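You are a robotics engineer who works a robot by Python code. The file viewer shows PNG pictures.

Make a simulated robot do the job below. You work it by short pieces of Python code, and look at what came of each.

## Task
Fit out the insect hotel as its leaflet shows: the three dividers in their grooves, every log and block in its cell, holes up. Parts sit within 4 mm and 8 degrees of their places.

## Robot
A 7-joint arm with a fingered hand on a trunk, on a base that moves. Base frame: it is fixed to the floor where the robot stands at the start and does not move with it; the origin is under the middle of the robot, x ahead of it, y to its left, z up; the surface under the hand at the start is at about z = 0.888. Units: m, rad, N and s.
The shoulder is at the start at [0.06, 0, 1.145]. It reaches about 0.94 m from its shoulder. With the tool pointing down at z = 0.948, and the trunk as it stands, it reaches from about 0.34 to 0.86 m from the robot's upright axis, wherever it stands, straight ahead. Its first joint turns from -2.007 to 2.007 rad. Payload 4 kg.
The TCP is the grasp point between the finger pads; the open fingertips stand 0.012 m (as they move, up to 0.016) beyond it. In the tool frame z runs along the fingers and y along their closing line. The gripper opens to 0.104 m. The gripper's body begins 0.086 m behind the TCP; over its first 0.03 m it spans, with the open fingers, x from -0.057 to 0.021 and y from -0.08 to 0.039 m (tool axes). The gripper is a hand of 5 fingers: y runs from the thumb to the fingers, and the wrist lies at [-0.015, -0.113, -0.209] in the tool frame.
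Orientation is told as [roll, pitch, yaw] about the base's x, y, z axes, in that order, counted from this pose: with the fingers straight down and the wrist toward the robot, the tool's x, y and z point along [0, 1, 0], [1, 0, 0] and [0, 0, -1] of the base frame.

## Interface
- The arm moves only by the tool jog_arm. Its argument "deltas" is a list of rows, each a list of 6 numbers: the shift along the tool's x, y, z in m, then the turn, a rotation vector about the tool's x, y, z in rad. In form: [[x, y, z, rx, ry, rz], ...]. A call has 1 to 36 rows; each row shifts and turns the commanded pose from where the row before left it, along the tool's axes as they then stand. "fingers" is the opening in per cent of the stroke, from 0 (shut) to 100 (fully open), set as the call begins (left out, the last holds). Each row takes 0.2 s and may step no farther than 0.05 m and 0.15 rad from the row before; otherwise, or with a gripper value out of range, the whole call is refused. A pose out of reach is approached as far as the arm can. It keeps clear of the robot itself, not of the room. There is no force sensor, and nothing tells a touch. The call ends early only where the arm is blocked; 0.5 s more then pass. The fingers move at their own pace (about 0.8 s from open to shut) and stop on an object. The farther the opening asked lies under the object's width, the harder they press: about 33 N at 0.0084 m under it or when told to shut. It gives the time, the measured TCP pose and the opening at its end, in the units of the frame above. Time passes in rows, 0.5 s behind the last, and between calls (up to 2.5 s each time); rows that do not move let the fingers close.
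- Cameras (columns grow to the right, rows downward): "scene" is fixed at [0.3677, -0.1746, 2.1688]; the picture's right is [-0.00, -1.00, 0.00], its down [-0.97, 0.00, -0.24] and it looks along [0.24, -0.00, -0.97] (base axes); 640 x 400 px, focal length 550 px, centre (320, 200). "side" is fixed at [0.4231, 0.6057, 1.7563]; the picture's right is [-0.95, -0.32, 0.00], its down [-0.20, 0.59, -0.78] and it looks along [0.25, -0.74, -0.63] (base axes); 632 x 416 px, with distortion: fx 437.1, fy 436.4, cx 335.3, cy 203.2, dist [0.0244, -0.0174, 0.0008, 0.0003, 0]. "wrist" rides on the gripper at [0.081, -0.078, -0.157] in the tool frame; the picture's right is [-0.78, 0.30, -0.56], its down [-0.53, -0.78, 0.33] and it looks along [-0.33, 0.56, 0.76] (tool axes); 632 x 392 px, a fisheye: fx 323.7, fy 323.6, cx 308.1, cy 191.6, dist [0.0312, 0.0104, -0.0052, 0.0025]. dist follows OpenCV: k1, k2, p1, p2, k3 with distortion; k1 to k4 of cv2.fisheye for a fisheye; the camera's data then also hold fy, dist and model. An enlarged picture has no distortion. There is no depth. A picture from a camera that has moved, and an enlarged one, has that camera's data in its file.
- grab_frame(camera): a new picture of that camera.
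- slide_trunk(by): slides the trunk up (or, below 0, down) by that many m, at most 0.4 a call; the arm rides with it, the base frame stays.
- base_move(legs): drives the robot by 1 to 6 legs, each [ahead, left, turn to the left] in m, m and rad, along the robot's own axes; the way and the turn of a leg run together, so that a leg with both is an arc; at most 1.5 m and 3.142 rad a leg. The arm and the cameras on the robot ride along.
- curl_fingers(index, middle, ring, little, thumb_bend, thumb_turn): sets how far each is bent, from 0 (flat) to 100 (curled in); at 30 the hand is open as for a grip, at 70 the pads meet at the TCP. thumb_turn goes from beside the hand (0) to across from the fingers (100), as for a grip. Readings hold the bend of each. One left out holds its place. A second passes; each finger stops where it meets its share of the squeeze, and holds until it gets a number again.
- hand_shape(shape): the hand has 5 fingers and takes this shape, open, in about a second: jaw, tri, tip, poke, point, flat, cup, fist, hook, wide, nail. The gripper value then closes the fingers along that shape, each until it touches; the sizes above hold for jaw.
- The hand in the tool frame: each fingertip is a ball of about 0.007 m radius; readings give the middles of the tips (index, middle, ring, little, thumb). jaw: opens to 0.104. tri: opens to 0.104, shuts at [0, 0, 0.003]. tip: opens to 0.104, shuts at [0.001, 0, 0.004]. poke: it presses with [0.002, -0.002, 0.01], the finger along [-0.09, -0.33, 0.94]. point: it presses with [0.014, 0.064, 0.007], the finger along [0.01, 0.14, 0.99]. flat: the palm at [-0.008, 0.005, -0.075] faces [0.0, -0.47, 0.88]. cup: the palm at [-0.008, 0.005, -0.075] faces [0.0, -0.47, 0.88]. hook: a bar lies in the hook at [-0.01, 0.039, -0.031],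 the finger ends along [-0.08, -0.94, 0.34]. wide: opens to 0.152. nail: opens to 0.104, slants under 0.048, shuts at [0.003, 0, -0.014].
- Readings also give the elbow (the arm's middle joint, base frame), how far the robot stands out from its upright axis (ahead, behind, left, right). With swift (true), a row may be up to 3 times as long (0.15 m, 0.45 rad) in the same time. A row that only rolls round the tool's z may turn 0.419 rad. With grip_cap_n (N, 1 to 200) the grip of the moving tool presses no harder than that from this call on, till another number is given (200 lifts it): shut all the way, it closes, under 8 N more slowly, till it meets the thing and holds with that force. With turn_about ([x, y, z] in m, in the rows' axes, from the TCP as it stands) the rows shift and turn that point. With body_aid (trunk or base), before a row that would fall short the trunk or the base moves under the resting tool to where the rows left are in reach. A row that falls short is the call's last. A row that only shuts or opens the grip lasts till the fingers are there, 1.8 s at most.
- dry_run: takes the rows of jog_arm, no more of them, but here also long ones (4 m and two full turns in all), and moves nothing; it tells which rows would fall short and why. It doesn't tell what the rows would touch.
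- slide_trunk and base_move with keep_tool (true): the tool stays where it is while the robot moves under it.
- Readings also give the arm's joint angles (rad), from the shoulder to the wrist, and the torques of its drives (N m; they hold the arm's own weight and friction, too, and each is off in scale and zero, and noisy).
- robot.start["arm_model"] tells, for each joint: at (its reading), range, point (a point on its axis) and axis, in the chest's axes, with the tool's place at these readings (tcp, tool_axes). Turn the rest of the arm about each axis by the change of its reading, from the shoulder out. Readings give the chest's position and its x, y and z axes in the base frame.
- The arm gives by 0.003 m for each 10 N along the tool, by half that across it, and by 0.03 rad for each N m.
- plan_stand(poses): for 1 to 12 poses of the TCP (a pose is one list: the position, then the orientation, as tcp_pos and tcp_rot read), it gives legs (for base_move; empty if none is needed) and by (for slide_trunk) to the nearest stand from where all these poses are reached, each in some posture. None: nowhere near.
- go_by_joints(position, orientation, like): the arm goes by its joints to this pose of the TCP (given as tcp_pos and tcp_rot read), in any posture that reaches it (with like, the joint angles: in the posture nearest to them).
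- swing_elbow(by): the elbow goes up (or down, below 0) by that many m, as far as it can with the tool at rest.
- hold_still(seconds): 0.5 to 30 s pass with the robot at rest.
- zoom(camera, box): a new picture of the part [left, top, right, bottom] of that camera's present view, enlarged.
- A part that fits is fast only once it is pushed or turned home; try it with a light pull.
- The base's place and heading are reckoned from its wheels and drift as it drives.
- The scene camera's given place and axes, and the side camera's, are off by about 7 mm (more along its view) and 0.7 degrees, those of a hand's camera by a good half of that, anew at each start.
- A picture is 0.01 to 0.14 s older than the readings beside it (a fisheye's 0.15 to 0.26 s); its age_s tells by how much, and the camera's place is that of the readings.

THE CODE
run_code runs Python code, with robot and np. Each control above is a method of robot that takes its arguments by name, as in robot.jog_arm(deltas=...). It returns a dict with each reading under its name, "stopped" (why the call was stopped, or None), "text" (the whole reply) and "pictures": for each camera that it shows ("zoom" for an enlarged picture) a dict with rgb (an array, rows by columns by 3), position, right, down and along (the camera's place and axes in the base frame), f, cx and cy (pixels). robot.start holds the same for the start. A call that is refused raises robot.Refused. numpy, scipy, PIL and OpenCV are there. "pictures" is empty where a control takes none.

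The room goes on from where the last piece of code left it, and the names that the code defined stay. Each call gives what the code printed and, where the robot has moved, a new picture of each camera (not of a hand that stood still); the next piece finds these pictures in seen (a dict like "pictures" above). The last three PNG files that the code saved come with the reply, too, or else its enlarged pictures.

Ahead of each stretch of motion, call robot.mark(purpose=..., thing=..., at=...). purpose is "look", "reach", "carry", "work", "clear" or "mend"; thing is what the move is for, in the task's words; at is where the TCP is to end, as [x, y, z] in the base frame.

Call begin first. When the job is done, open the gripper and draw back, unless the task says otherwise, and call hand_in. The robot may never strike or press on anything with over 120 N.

Request:
begin()

```text
The code runs in /workdir/runs/start0.
time_s: 0.0
tcp_pos: [0.3762, -0.2992, 1.2409]
tcp_rot: [-0.002, -0.001, -0.001]
finger_gap: 0.1036
shape: jaw
bend: [30.0, 30.0, 30.0, 30.0, 30.0, 97.0]
fingertips: [[0.0058, 0.0581, 0.0035], [-0.011, 0.0583, 0.0041], [-0.0271, 0.059, 0.0003], [-0.0438, 0.0567, -0.0188], [0.0, -0.0587, 0.0014]]
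joint angles: [0.866, 0.073, -0.143, 1.623, 0.606, 1.14, -1.18]
joint torques: [-0.13, -9.91, 0.08, -8.23, 0.76, -0.35, -0.08]
elbow: [0.0808, -0.0215, 1.4941]
trunk travel left (down, up): [-0.725, 0.265]
robot x, y, heading: [-0.0023, 0.0014, 0.001]
stands out: [0.452, 0.276, 0.276, 0.366]
chest position: [0.0004, -0.0006, 1.1448]
chest axes: [[1.0, 0.0, -0.0006], [0.0, 1.0, 0.0001], [0.0006, -0.0001, 1.0]]
at 0 s; pictures: scene, wrist, side
```

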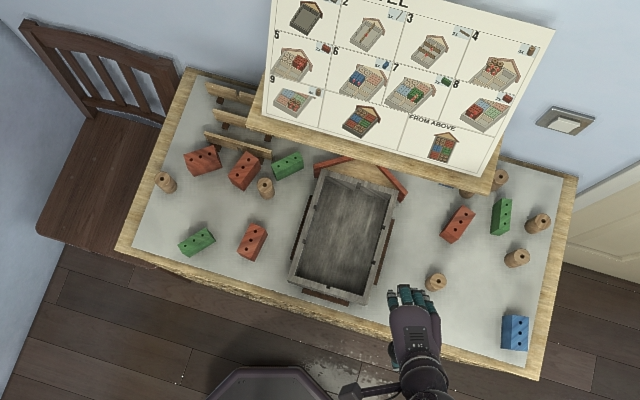

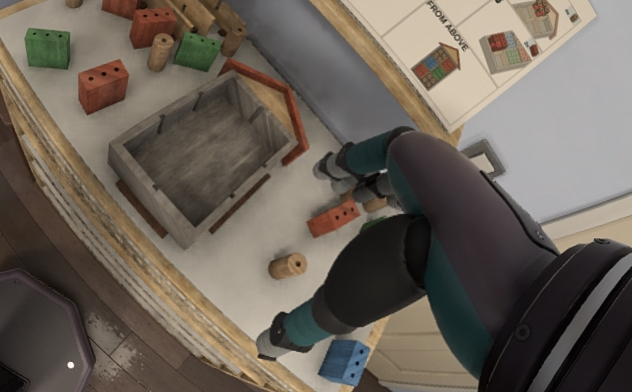

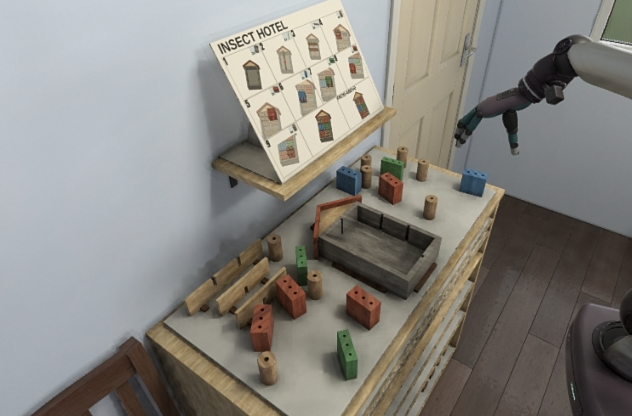

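```python
from PIL import Image
import cv2, json
print(robot.start.keys())
print(robot.start['arm_model'])
for k,v in robot.start['pictures'].items():
    print(k,{a:b for a,b in v.items() if a!='rgb'})
def save(p,name,scale=1):
    im=Image.fromarray(p['rgb'] if isinstance(p,dict) else p)
    if scale!=1: im=im.resize((int(im.width*scale),int(im.height*scale)),Image.LANCZOS)
    im.save(name)
z=robot.zoom(camera='scene',box=[255,0,555,188]); print(z['pictures']['zoom']['rgb'].shape); save(z['pictures']['zoom'],'a.png',2)
z=robot.zoom(camera='side',box=[190,0,410,190]); print(z['pictures']['zoom']['rgb'].shape); save(z['pictures']['zoom'],'b.png',2)
print({a:b for a,b in z['pictures']['zoom'].items() if a!='rgb'})
```

```text
dict_keys(['stopped', 'text', 'time_s', 'tcp_pos', 'tcp_rot', 'finger_gap', 'shape', 'bend', 'fingertips', 'joint angles', 'joint torques', 'elbow', 'trunk travel left (down, up)', 'robot x, y, heading', 'stands out', 'chest position', 'chest axes', 'pictures', 'arm_model'])
{'at': [0.86551, 0.074, -0.14312, 1.62368, 0.60615, 1.13918, -1.18002], 'range': [[-1.95477, 1.95477], [-0.31416, 2.70526], [-2.56563, 2.56563], [0.03491, 2.6529], [-2.86234, 2.86234], [-2.00713, 2.00713], [-3.00197, 3.00197]], 'point': [[0.0594, 0.0001, -0.0999], [0.0594, 0.0001, 0.0001], [0.0643, -0.0058, 0.1049], [0.0759, -0.0195, 0.3492], [0.1351, -0.1136, 0.3352], [0.2608, -0.3135, 0.3053], [0.3029, -0.3135, 0.2494]], 'axis': [[0.0006, -0.0001, -1.0], [0.7614, 0.6483, 0.0004], [0.0474, -0.0561, 0.9973], [0.8458, 0.5334, -0.0101], [0.5281, -0.8398, -0.1254], [0.7381, 0.381, 0.5568], [0.6023, -0.0001, -0.7983]], 'slides': [False, False, False, False, False, False, False], 'tcp': [0.3744, -0.2985, 0.0961], 'tool_axes': [[0.0, 1.0, -0.0001], [1.0, 0.0, 0.0006], [0.0006, -0.0001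, -1.0]]}
scene {'position': array([ 0.3677, -0.1746,  2.1688]), 'right': array([-0.0016, -1.    ,  0.    ]), 'down': array([-0.9712,  0.0015, -0.2383]), 'along': array([ 2.383e-01, -4.000e-04, -9.712e-01]), 'f': 549.5, 'cx': 320.0, 'cy': 200.0, 'age_s': 0.06}
wrist {'position': array([ 0.2978, -0.2181,  1.3985]), 'right': array([ 0.2957, -0.7764,  0.5566]), 'down': array([-0.7774, -0.5341, -0.3321]), 'along': array([ 0.5552, -0.3345, -0.7615]), 'f': 323.7, 'cx': 308.1, 'cy': 191.6, 'fy': 323.6, 'dist': array([ 0.0312,  0.0104, -0.0052,  0.0025]), 'model': 'fisheye', 'age_s': 0.256}
side {'position': array([0.4231, 0.6057, 1.7563]), 'right': array([-0.9484, -0.317 ,  0.    ]), 'down': array([-0.1983,  0.5933, -0.7802]), 'along': array([ 0.2473, -0.74  , -0.6255]), 'f': 437.1, 'cx': 335.3, 'cy': 203.2, 'fy': 436.4, 'dist': array([ 0.0244, -0.0174,  0.0008,  0.0003,  0.    ]), 'model': 'radial', 'age_s': 0.063}
(400, 640, 3)
(415, 632, 3)
{'position': array([0.4231, 0.6057, 1.7563]), 'right': array([-0.9484, -0.317 ,  0.    ]), 'down': array([-0.1983,  0.5933, -0.7802]), 'along': array([ 0.2473, -0.74  , -0.6255]), 'f': 956.6, 'cx': 392.8, 'cy': 443.8, 'age_s': 0.063}
at 0 s; pictures: a.png, b.png
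```

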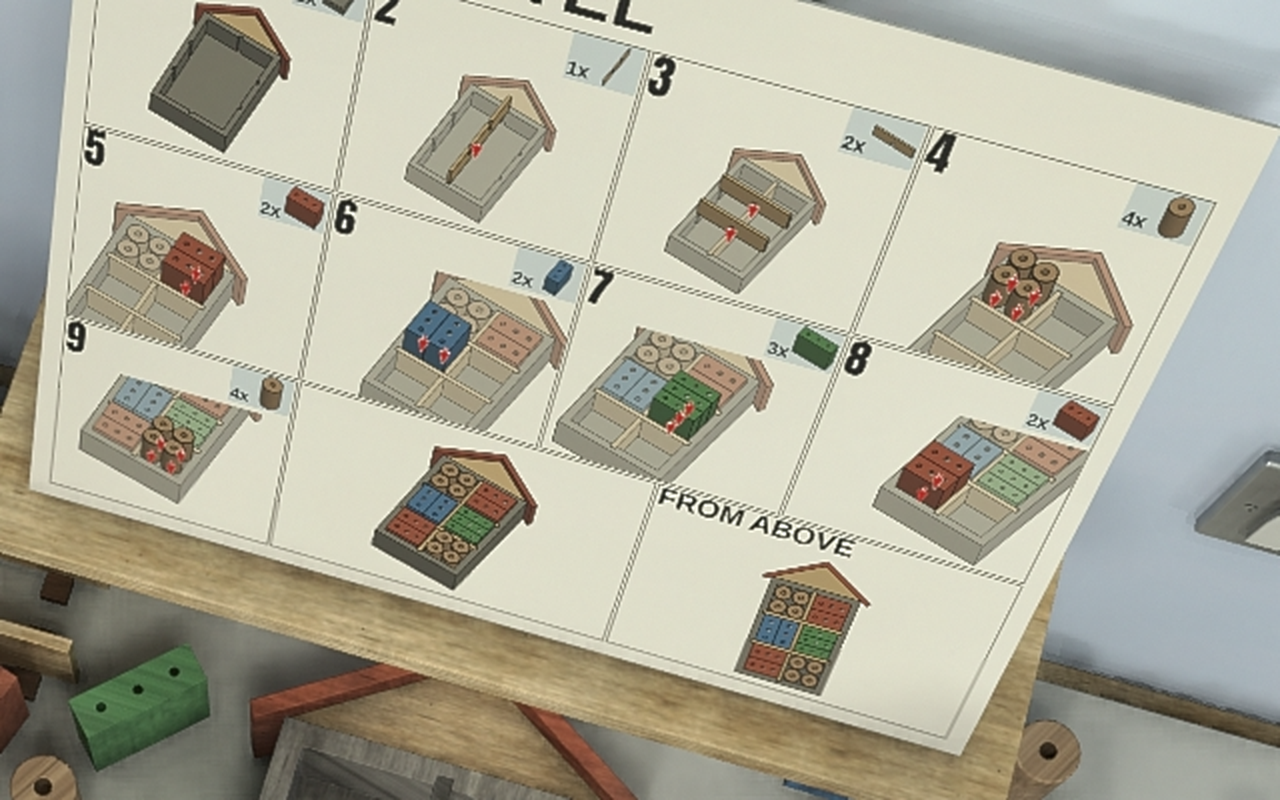

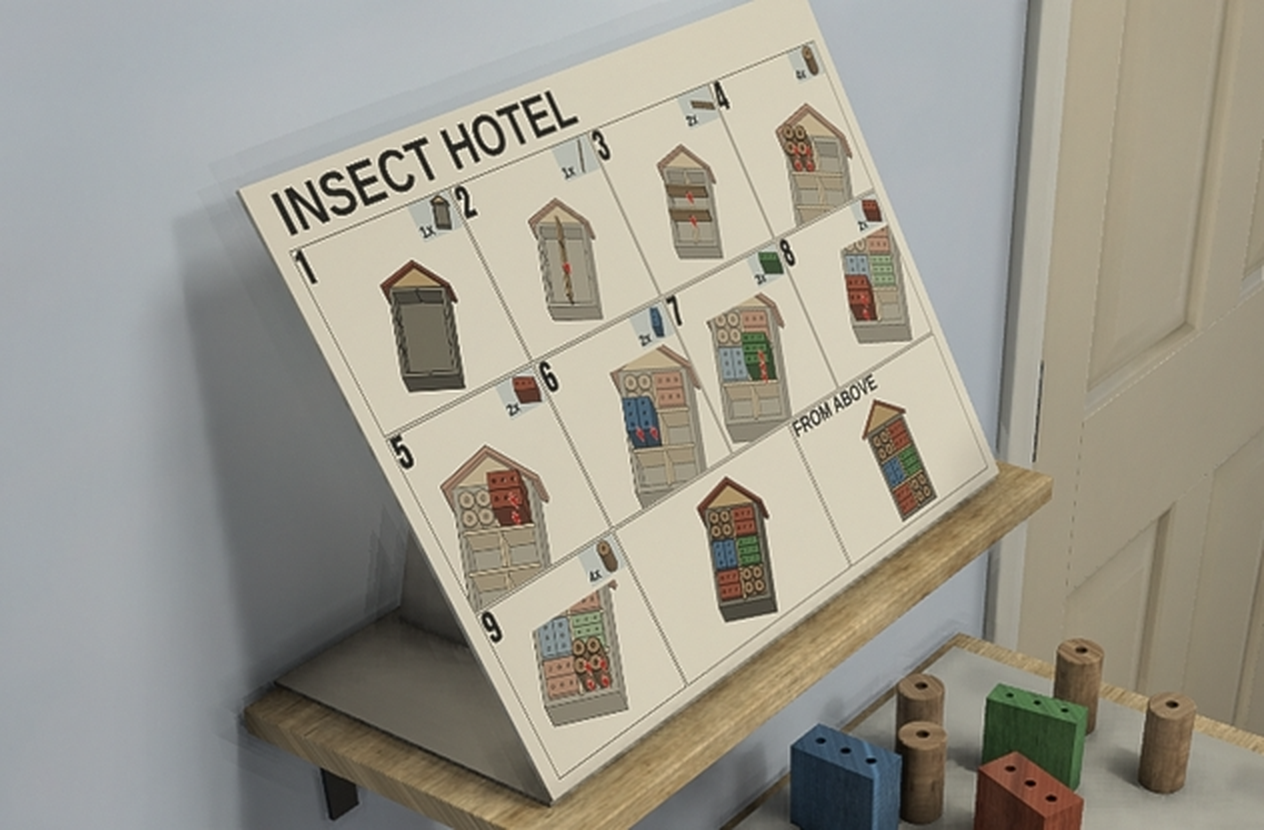

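```python
def Z(cam,box,name=None,scale=2):
    p=robot.zoom(camera=cam,box=list(box))['pictures']['zoom']
    if name: save(p,name,scale)
    return p
Z('scene',[395,115,495,177],'a.png')
Z('scene',[335,5,455,80],'b.png')
Z('scene',[320,60,440,145],'c.png')
```

```text
at 0 s; pictures: a.png, b.png, c.png
```

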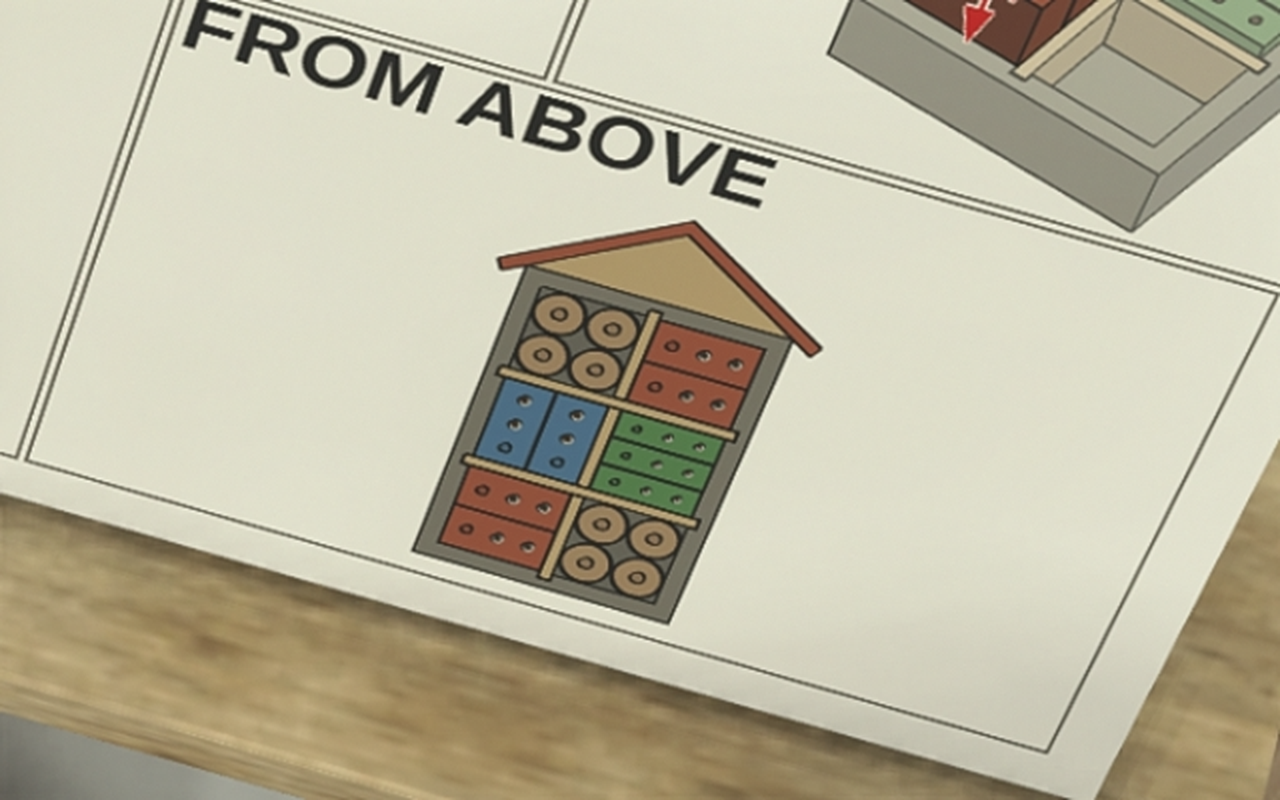

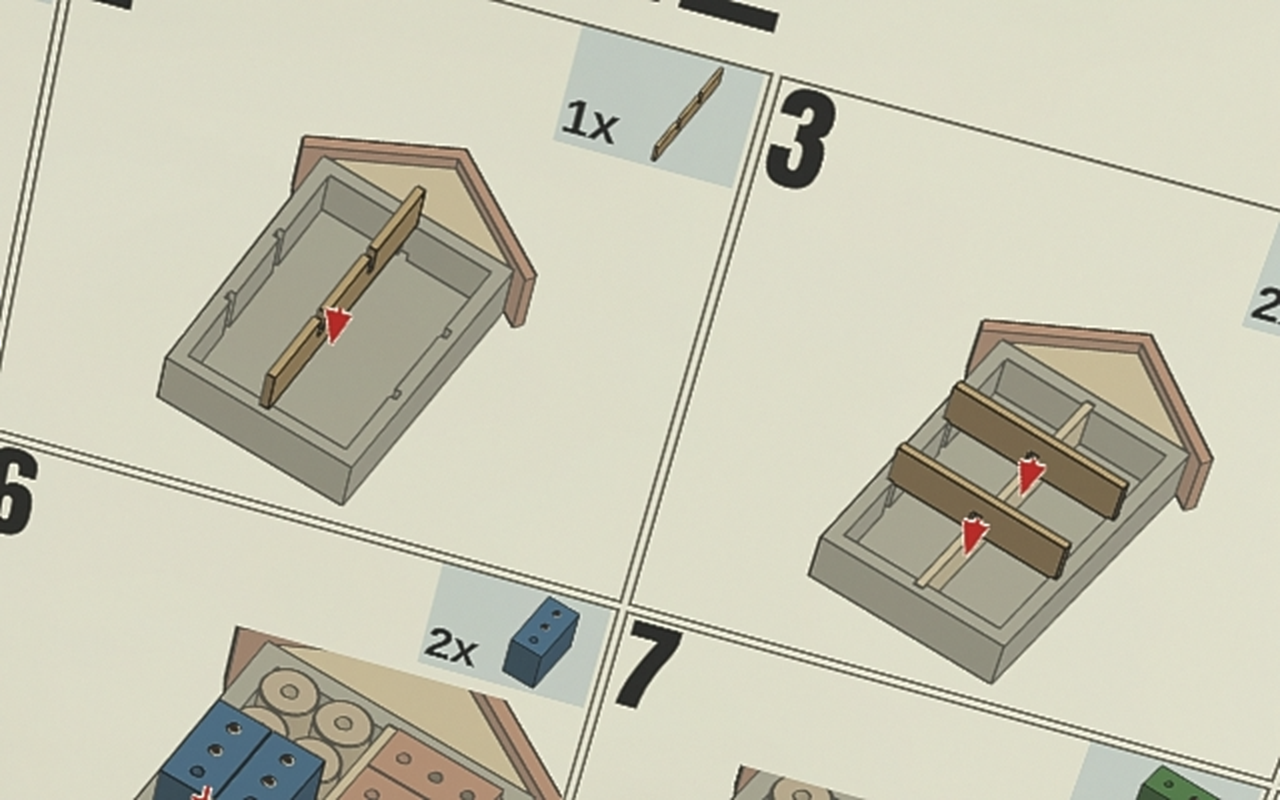

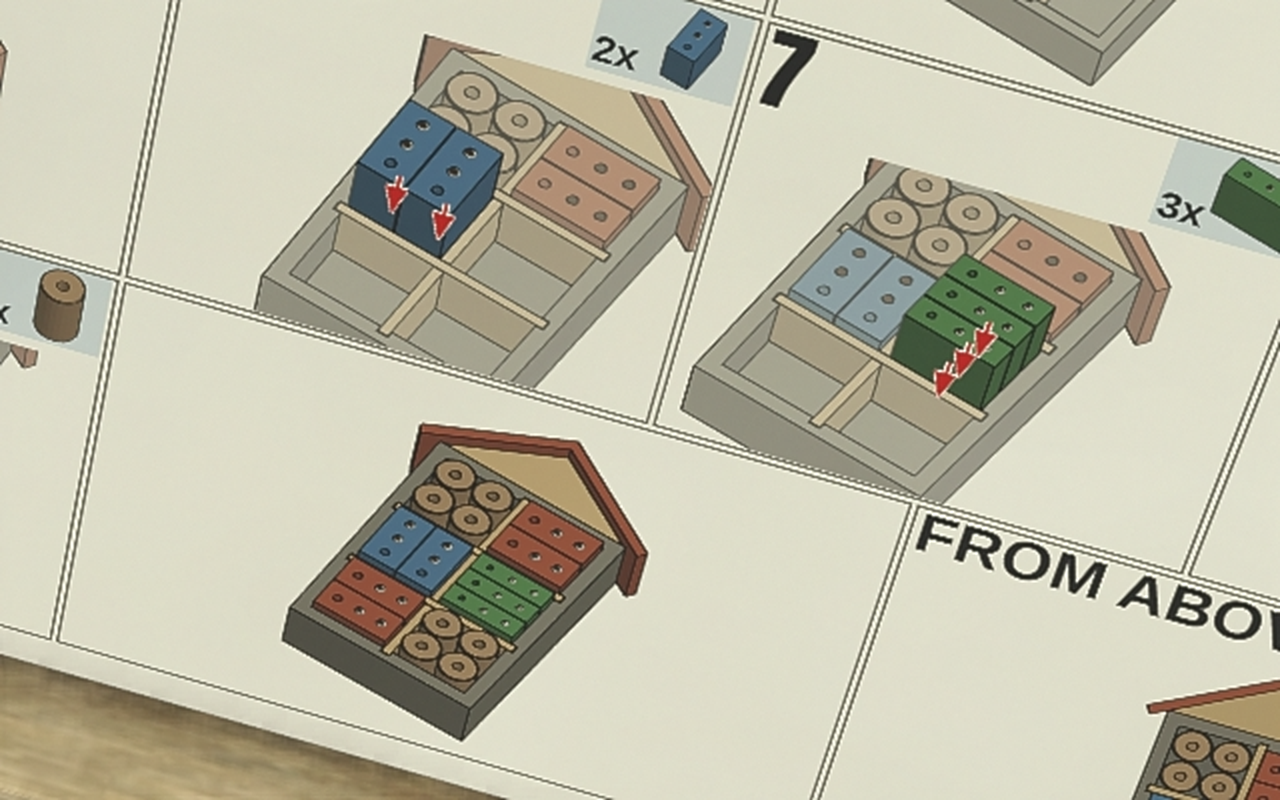

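```python
Z('scene',[130,70,330,270],'a.png')
Z('scene',[260,145,440,320],'b.png')
Z('scene',[400,155,590,365],'c.png')
```

```text
at 0 s; pictures: a.png, b.png, c.png
```

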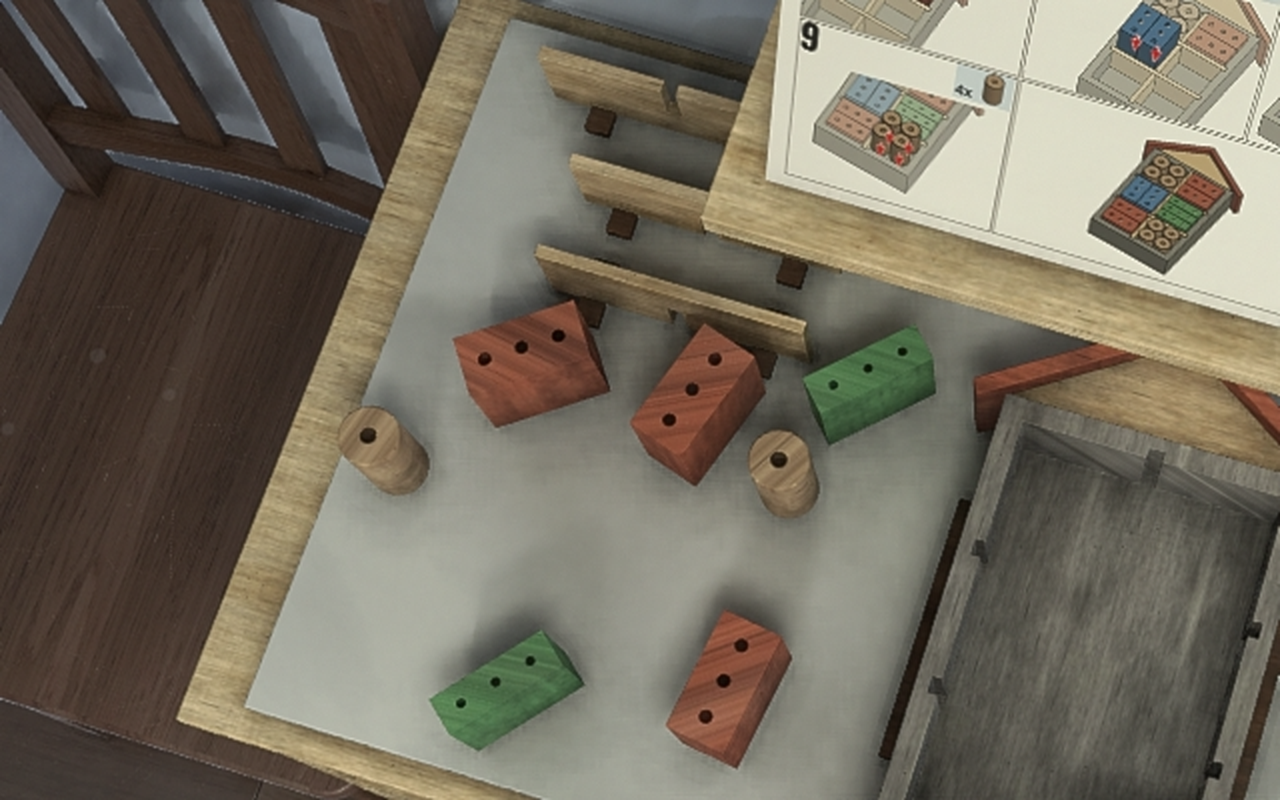

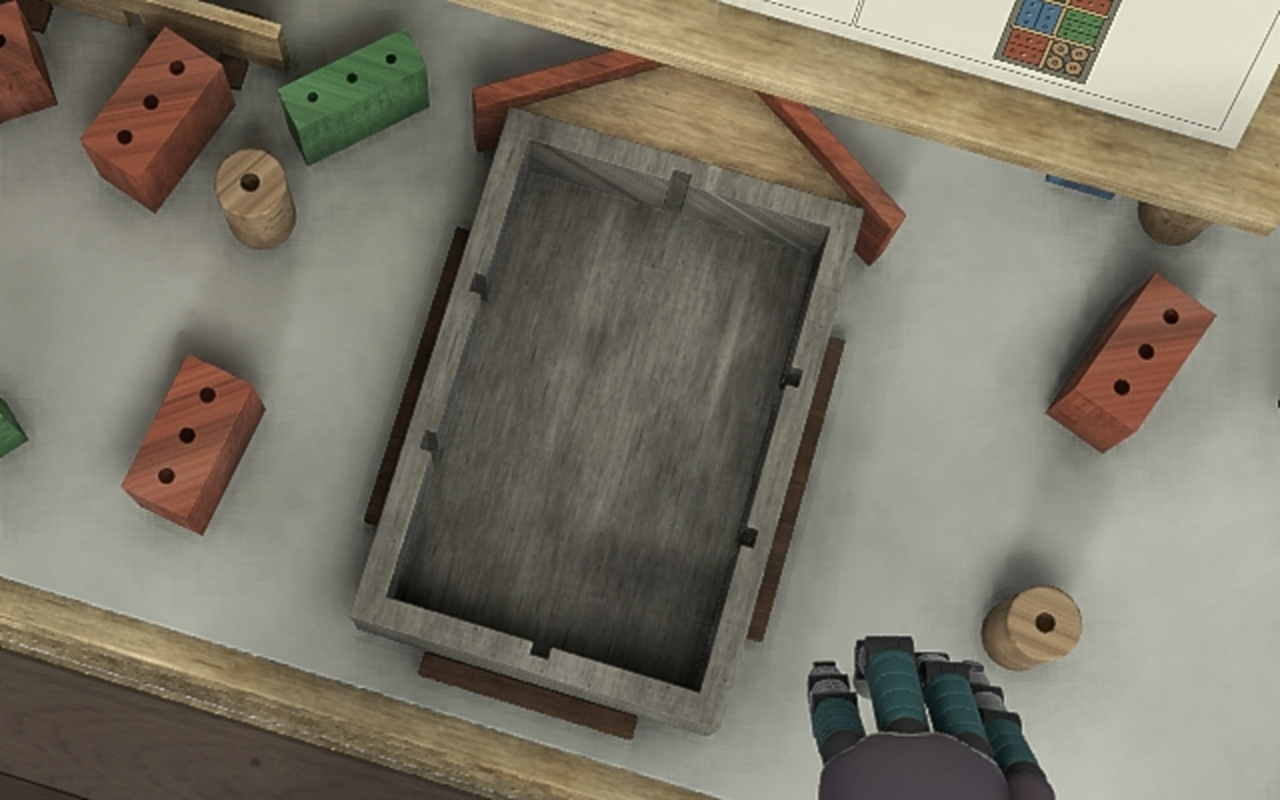

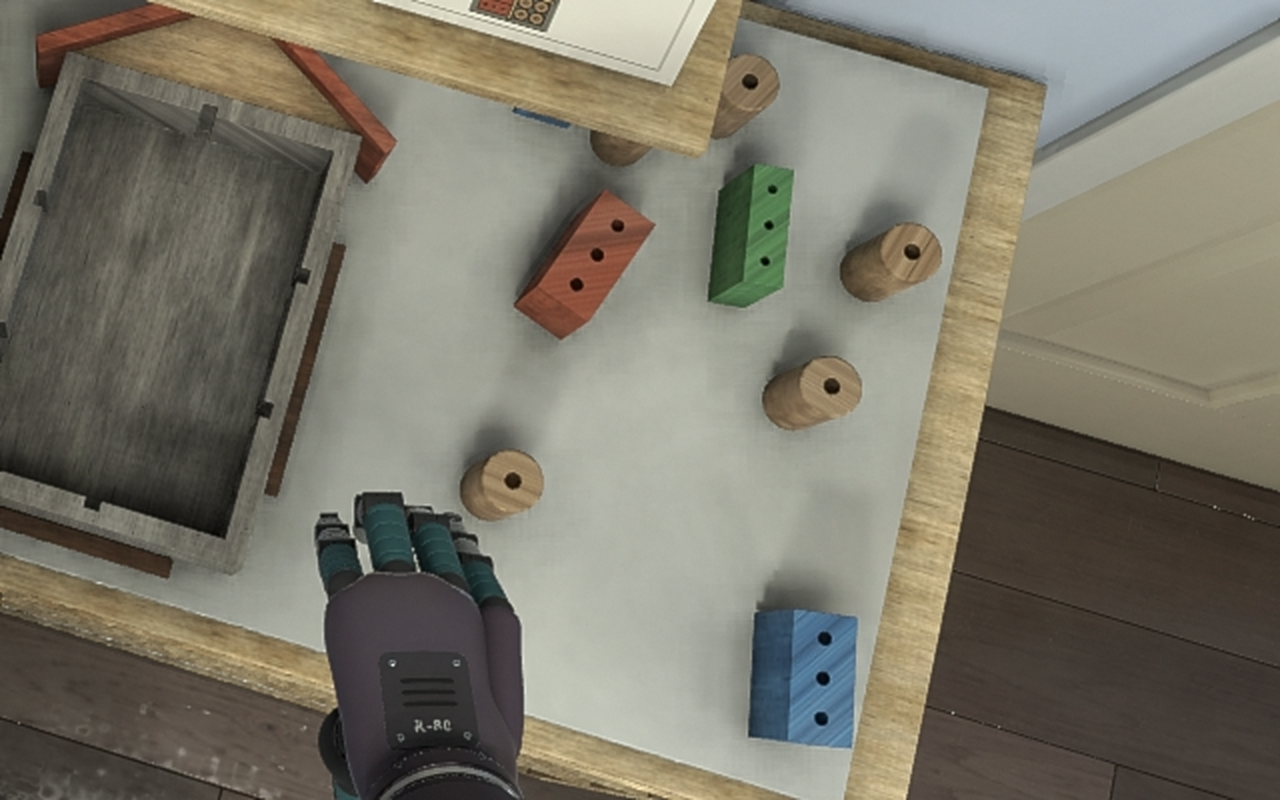

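```python
Z('side',[170,220,400,390],'a.png')
Z('side',[295,185,455,305],'b.png')
Z('side',[325,135,500,230],'c.png')
```

```text
at 0 s; pictures: a.png, b.png, c.png
```

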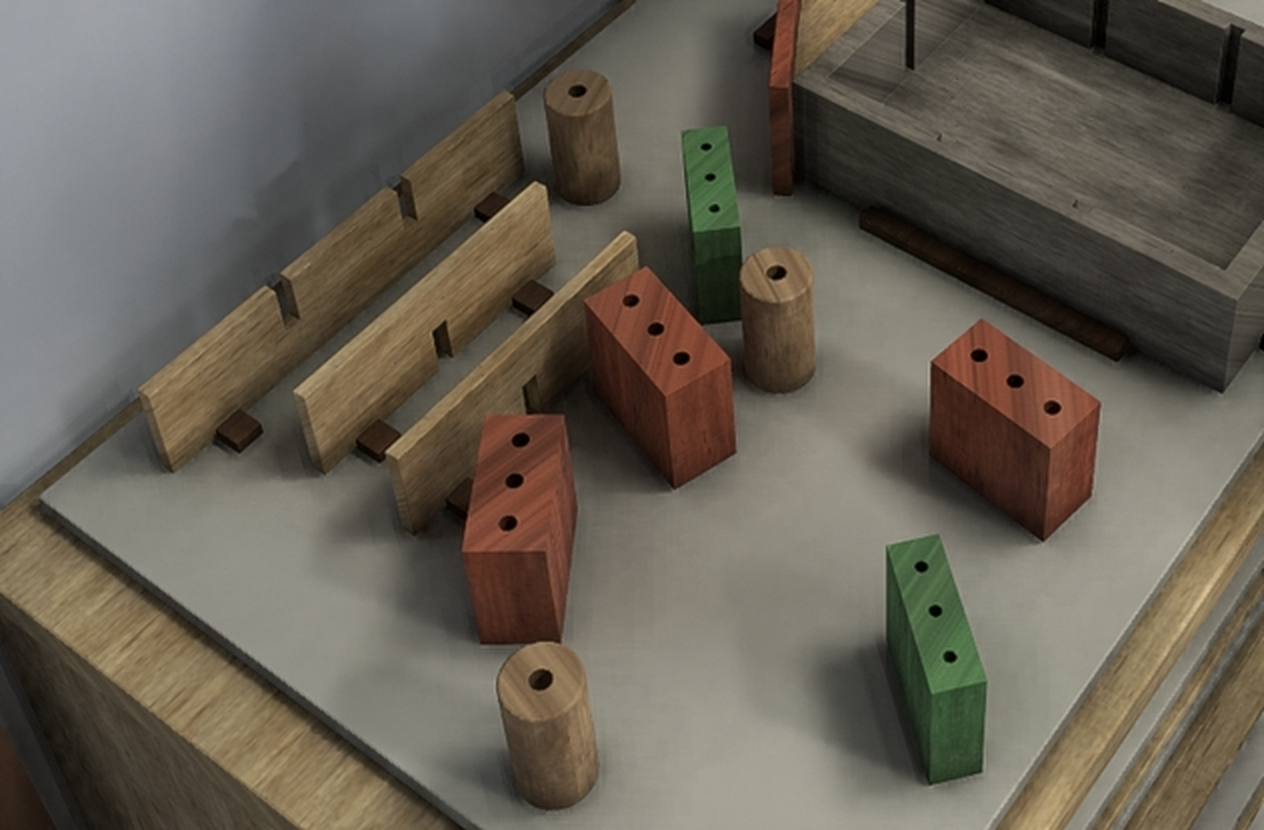

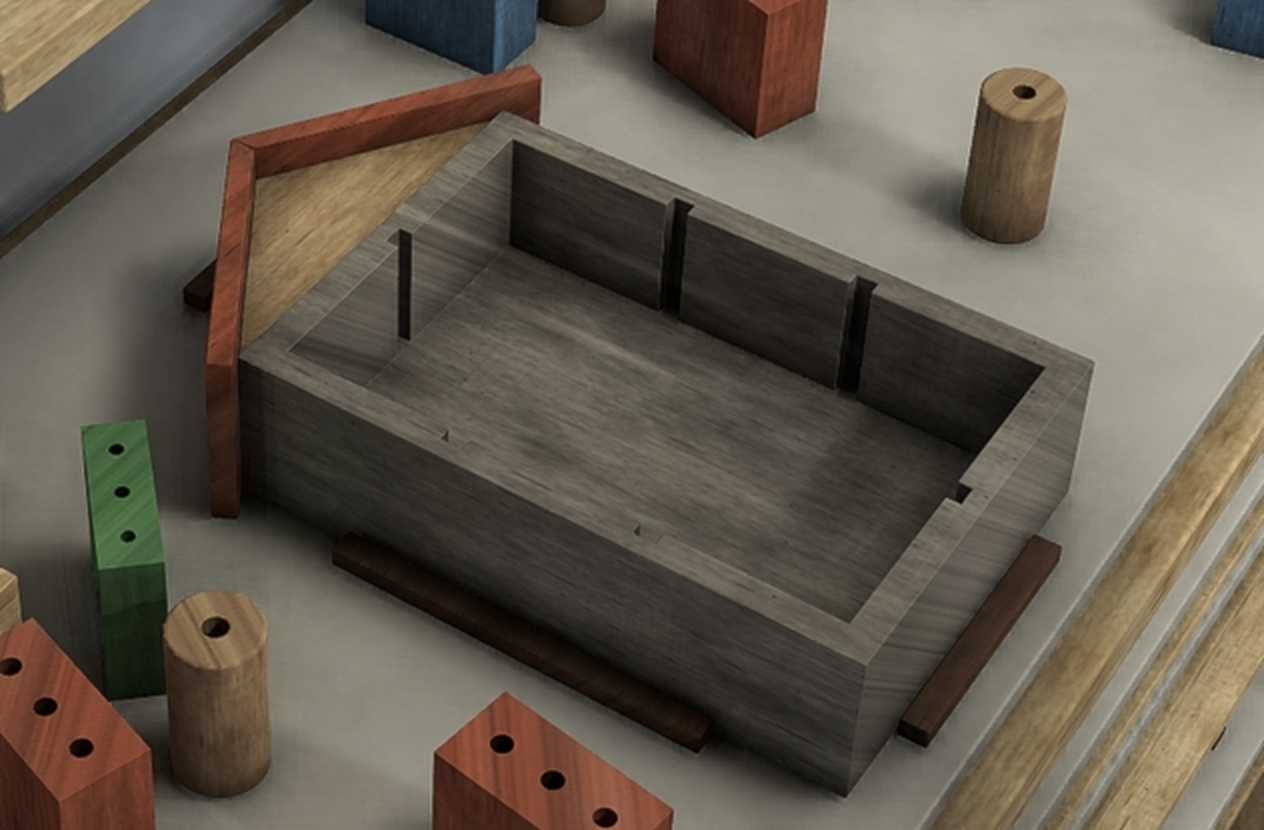

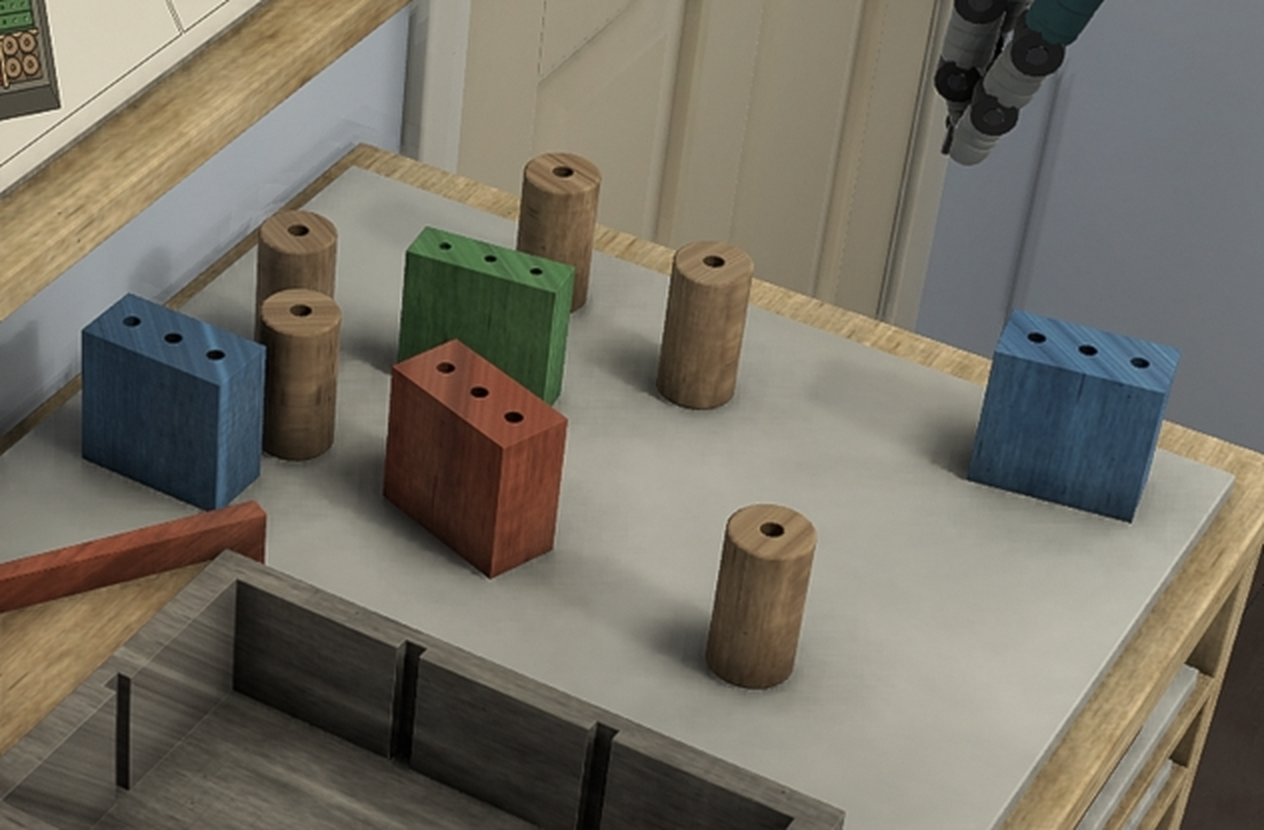

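```python
import time, os
print(os.getcwd())
from scipy.spatial.transform import Rotation as Rot
from scipy.optimize import least_squares
np.set_printoptions(precision=4,suppress=True,linewidth=160)
t0=time.time()
p=Z('scene',[300,200,406,266]); print(time.time()-t0,{a:b for a,b in p.items() if a!='rgb'},p['rgb'].shape)
t0=time.time()
p=Z('side',[300,200,405,269]); print(time.time()-t0,{a:b for a,b in p.items() if a!='rgb'},p['rgb'].shape)
t0=time.time()
p=Z('wrist',[90,50,320,260],'a.png'); print(time.time()-t0,{a:b for a,b in p.items() if a!='rgb'},p['rgb'].shape)
p=Z('wrist',[10,0,250,130],'b.png'); print(time.time()-t0,{a:b for a,b in p.items() if a!='rgb'},p['rgb'].shape)
p=Z('wrist',[240,140,440,392],'c.png'); print(time.time()-t0,{a:b for a,b in p.items() if a!='rgb'},p['rgb'].shape)
```

```text
/workdir/runs/start0
1.2152409553527832 {'position': array([ 0.3677, -0.1746,  2.1688]), 'right': array([-0.0016, -1.    ,  0.    ]), 'down': array([-0.9712,  0.0015, -0.2383]), 'along': array([ 0.2383, -0.0004, -0.9712]), 'f': 3317.7, 'cx': 120.8, 'cy': 0.8, 'age_s': 0.06} (400, 640, 3)
0.9500200748443604 {'position': array([0.4231, 0.6057, 1.7563]), 'right': array([-0.9484, -0.317 ,  0.    ]), 'down': array([-0.1983,  0.5933, -0.7802]), 'along': array([ 0.2473, -0.74  , -0.6255]), 'f': 2626.5, 'cx': 212.6, 'cy': 19.3, 'age_s': 0.063} (415, 632, 3)
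2.752201795578003 {'position': array([ 0.2978, -0.2181,  1.3985]), 'right': array([ 0.2957, -0.7764,  0.5566]), 'down': array([-0.7774, -0.5341, -0.3321]), 'along': array([ 0.5552, -0.3345, -0.7615]), 'f': 719.9, 'cx': 603.9, 'cy': 422.3, 'age_s': 0.256} (632, 632, 3)
5.892575740814209 {'position': array([ 0.2978, -0.2181,  1.3985]), 'right': array([ 0.2957, -0.7764,  0.5566]), 'down': array([-0.7774, -0.5341, -0.3321]), 'along': array([ 0.5552, -0.3345, -0.7615]), 'f': 493.9, 'cx': 722.3, 'cy': 596.1, 'age_s': 0.256} (632, 632, 3)
8.668896913528442 {'position': array([ 0.2978, -0.2181,  1.3985]), 'right': array([ 0.2957, -0.7764,  0.5566]), 'down': array([-0.7774, -0.5341, -0.3321]), 'along': array([ 0.5552, -0.3345, -0.7615]), 'f': 692.0, 'cx': 230.0, 'cy': 117.0, 'age_s': 0.256} (632, 632, 3)
at 0 s; pictures: a.png, b.png, c.png
```

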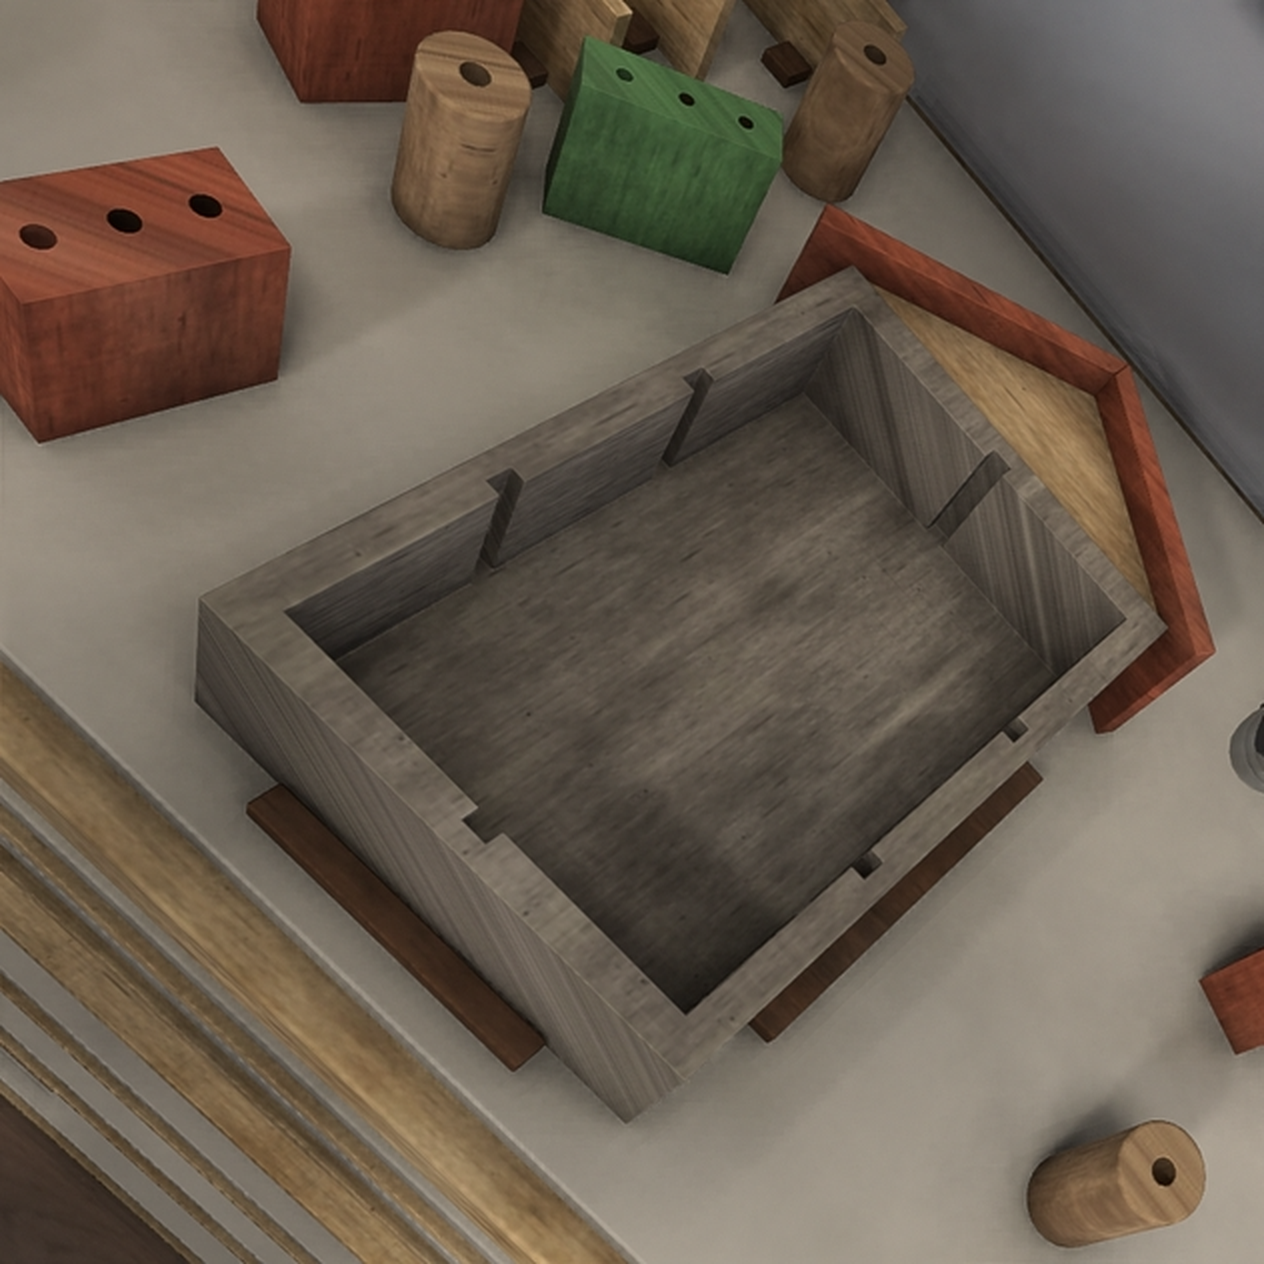

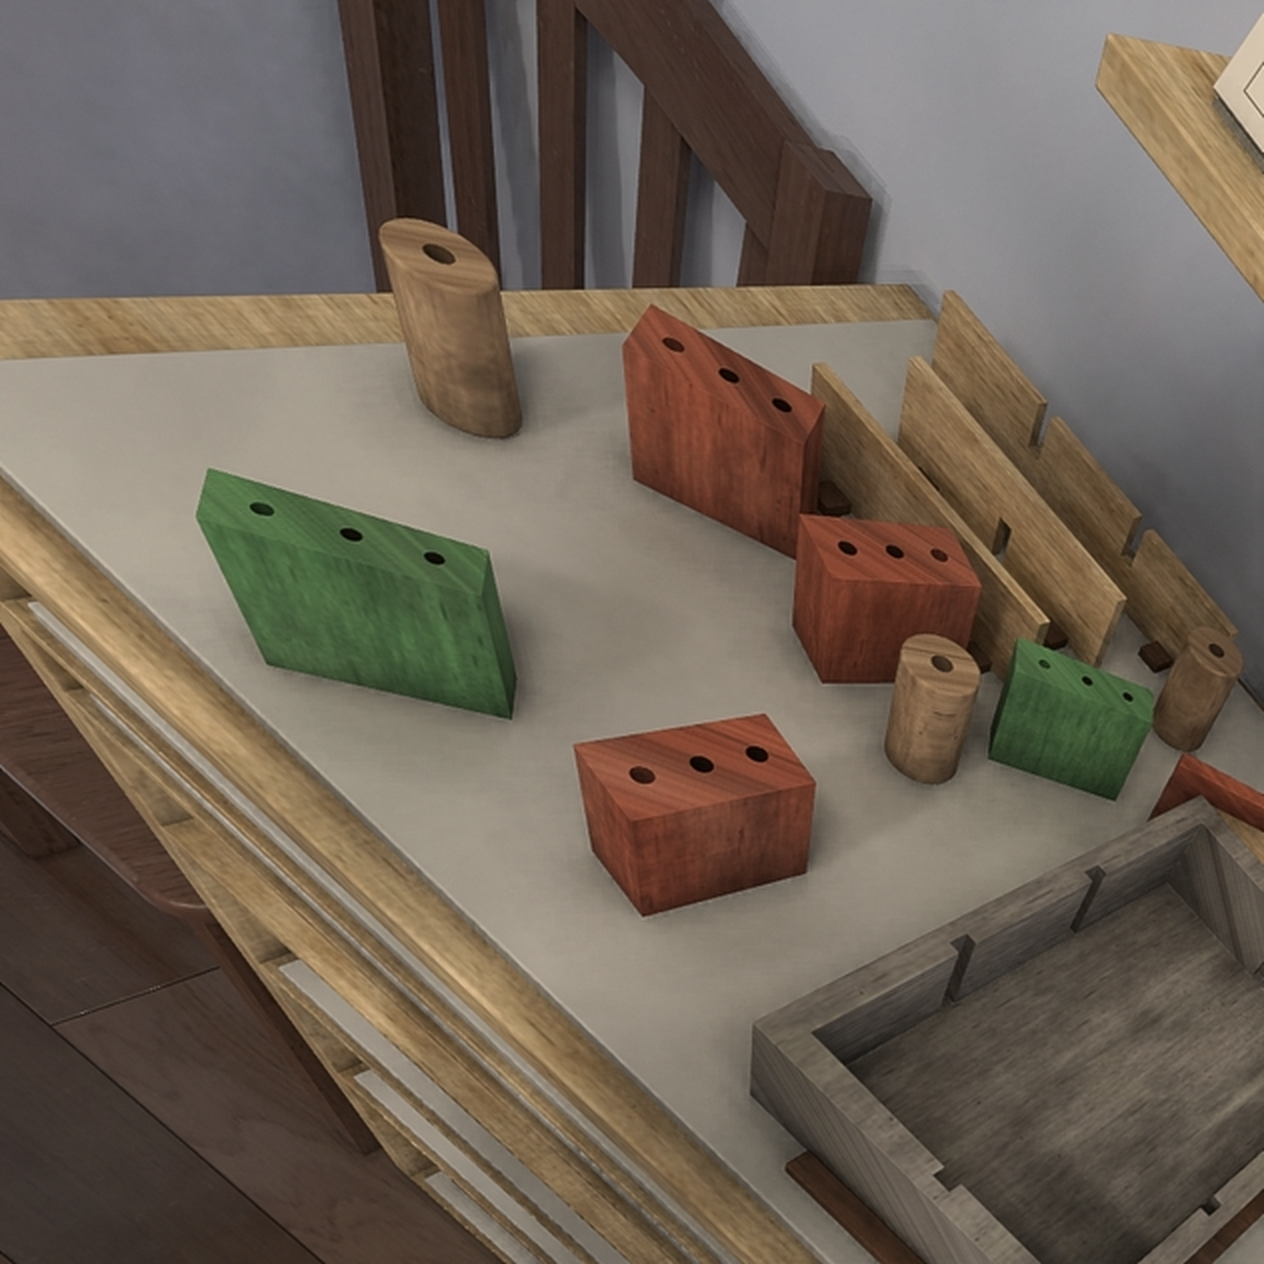

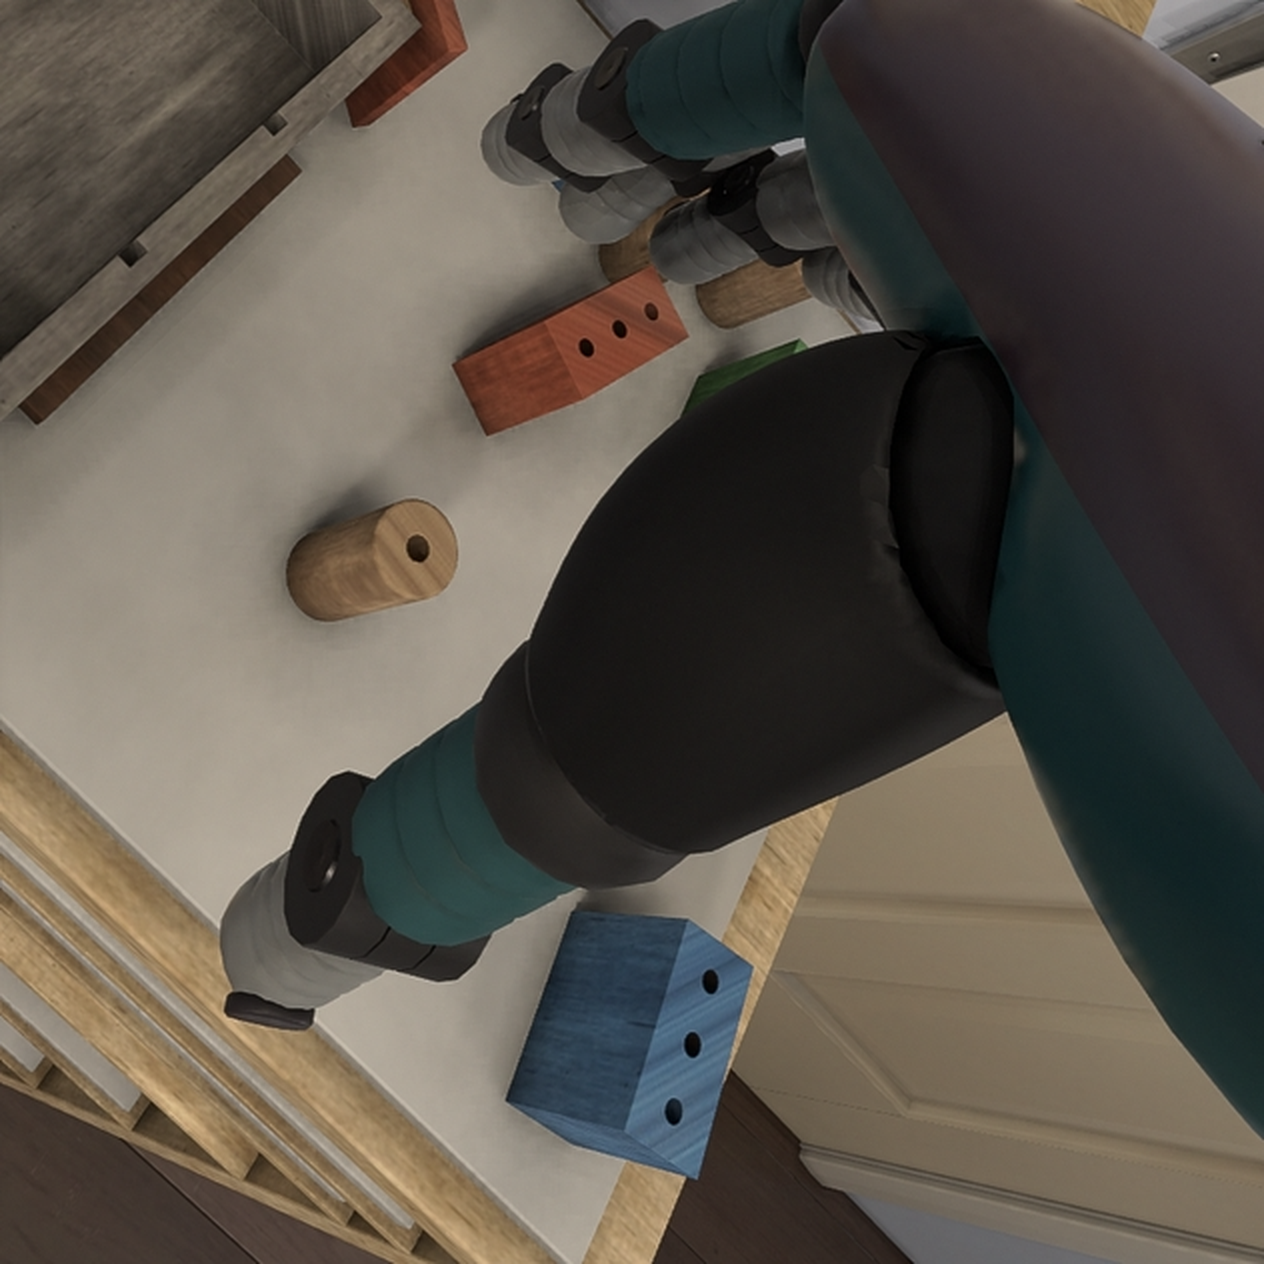

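```python
import pickle
def mosaic(cam,box,zoomf=6,F=None):
    W,H={'scene':(640,400),'side':(632,416),'wrist':(632,392)}[cam]
    tw,th=int(W/zoomf),int(H/zoomf)
    if cam=='wrist': th=tw
    l,t,r,b=box
    nx=max(1,int(np.ceil((r-l-6)/(tw-6)))); ny=max(1,int(np.ceil((b-t-6)/(th-6))))
    tiles=[]
    for x in np.linspace(l,max(l,r-tw),nx):
        for y in np.linspace(t,max(t,b-th),ny):
            x0=int(min(round(x),W-tw));y0=int(min(round(y),H-th))
            tiles.append(Z(cam,[x0,y0,x0+tw,y0+th]))
    if F is None: F={'scene':3300,'side':2620,'wrist':1500}[cam]
    xs=[(-p['cx']/p['f'],(p['rgb'].shape[1]-p['cx'])/p['f']) for p in tiles]
    ys=[(-p['cy']/p['f'],(p['rgb'].shape[0]-p['cy'])/p['f']) for p in tiles]
    x0,x1=np.min(xs),np.max(xs); y0,y1=np.min(ys),np.max(ys)
    w,h=int((x1-x0)*F),int((y1-y0)*F)
    out=np.zeros((h,w,3),np.uint8); cx,cy=-x0*F,-y0*F
    for p in tiles:
        s=F/p['f']
        # continuous coords: pixel centre at +0.5
        M=np.array([[s,0,cx-s*p['cx']+0.5*s-0.5],[0,s,cy-s*p['cy']+0.5*s-0.5]])
        im=cv2.warpAffine(p['rgb'],M,(w,h),flags=cv2.INTER_LINEAR)
        m=np.zeros(p['rgb'].shape[:2],np.uint8); m[3:-3,3:-3]=255
        m=cv2.warpAffine(m,M,(w,h),flags=cv2.INTER_NEAREST)>0
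        out[m]=im[m]
    q={k:tiles[0][k] for k in('position','right','down','along')}
    q.update(rgb=out,f=F,cx=cx,cy=cy,cam=cam)
    return q
t0=time.time()
S0=mosaic('scene',[110,60,590,385]); D0=mosaic('side',[140,100,510,416])
W0=mosaic('wrist',[10,0,400,392],zoomf=4,F=1000)
print(time.time()-t0,S0['rgb'].shape,D0['rgb'].shape,W0['rgb'].shape)
pickle.dump((S0,D0,W0),open('m0.pkl','wb'))
save(S0,'a.png',0.5); save(D0,'b.png',0.5); save(W0,'c.png',0.35)
```

```text
61.87368154525757 (1953, 2882, 3) (1889, 2213, 3) (2109, 1829, 3)
at 0 s; pictures: a.png, b.png, c.png
```

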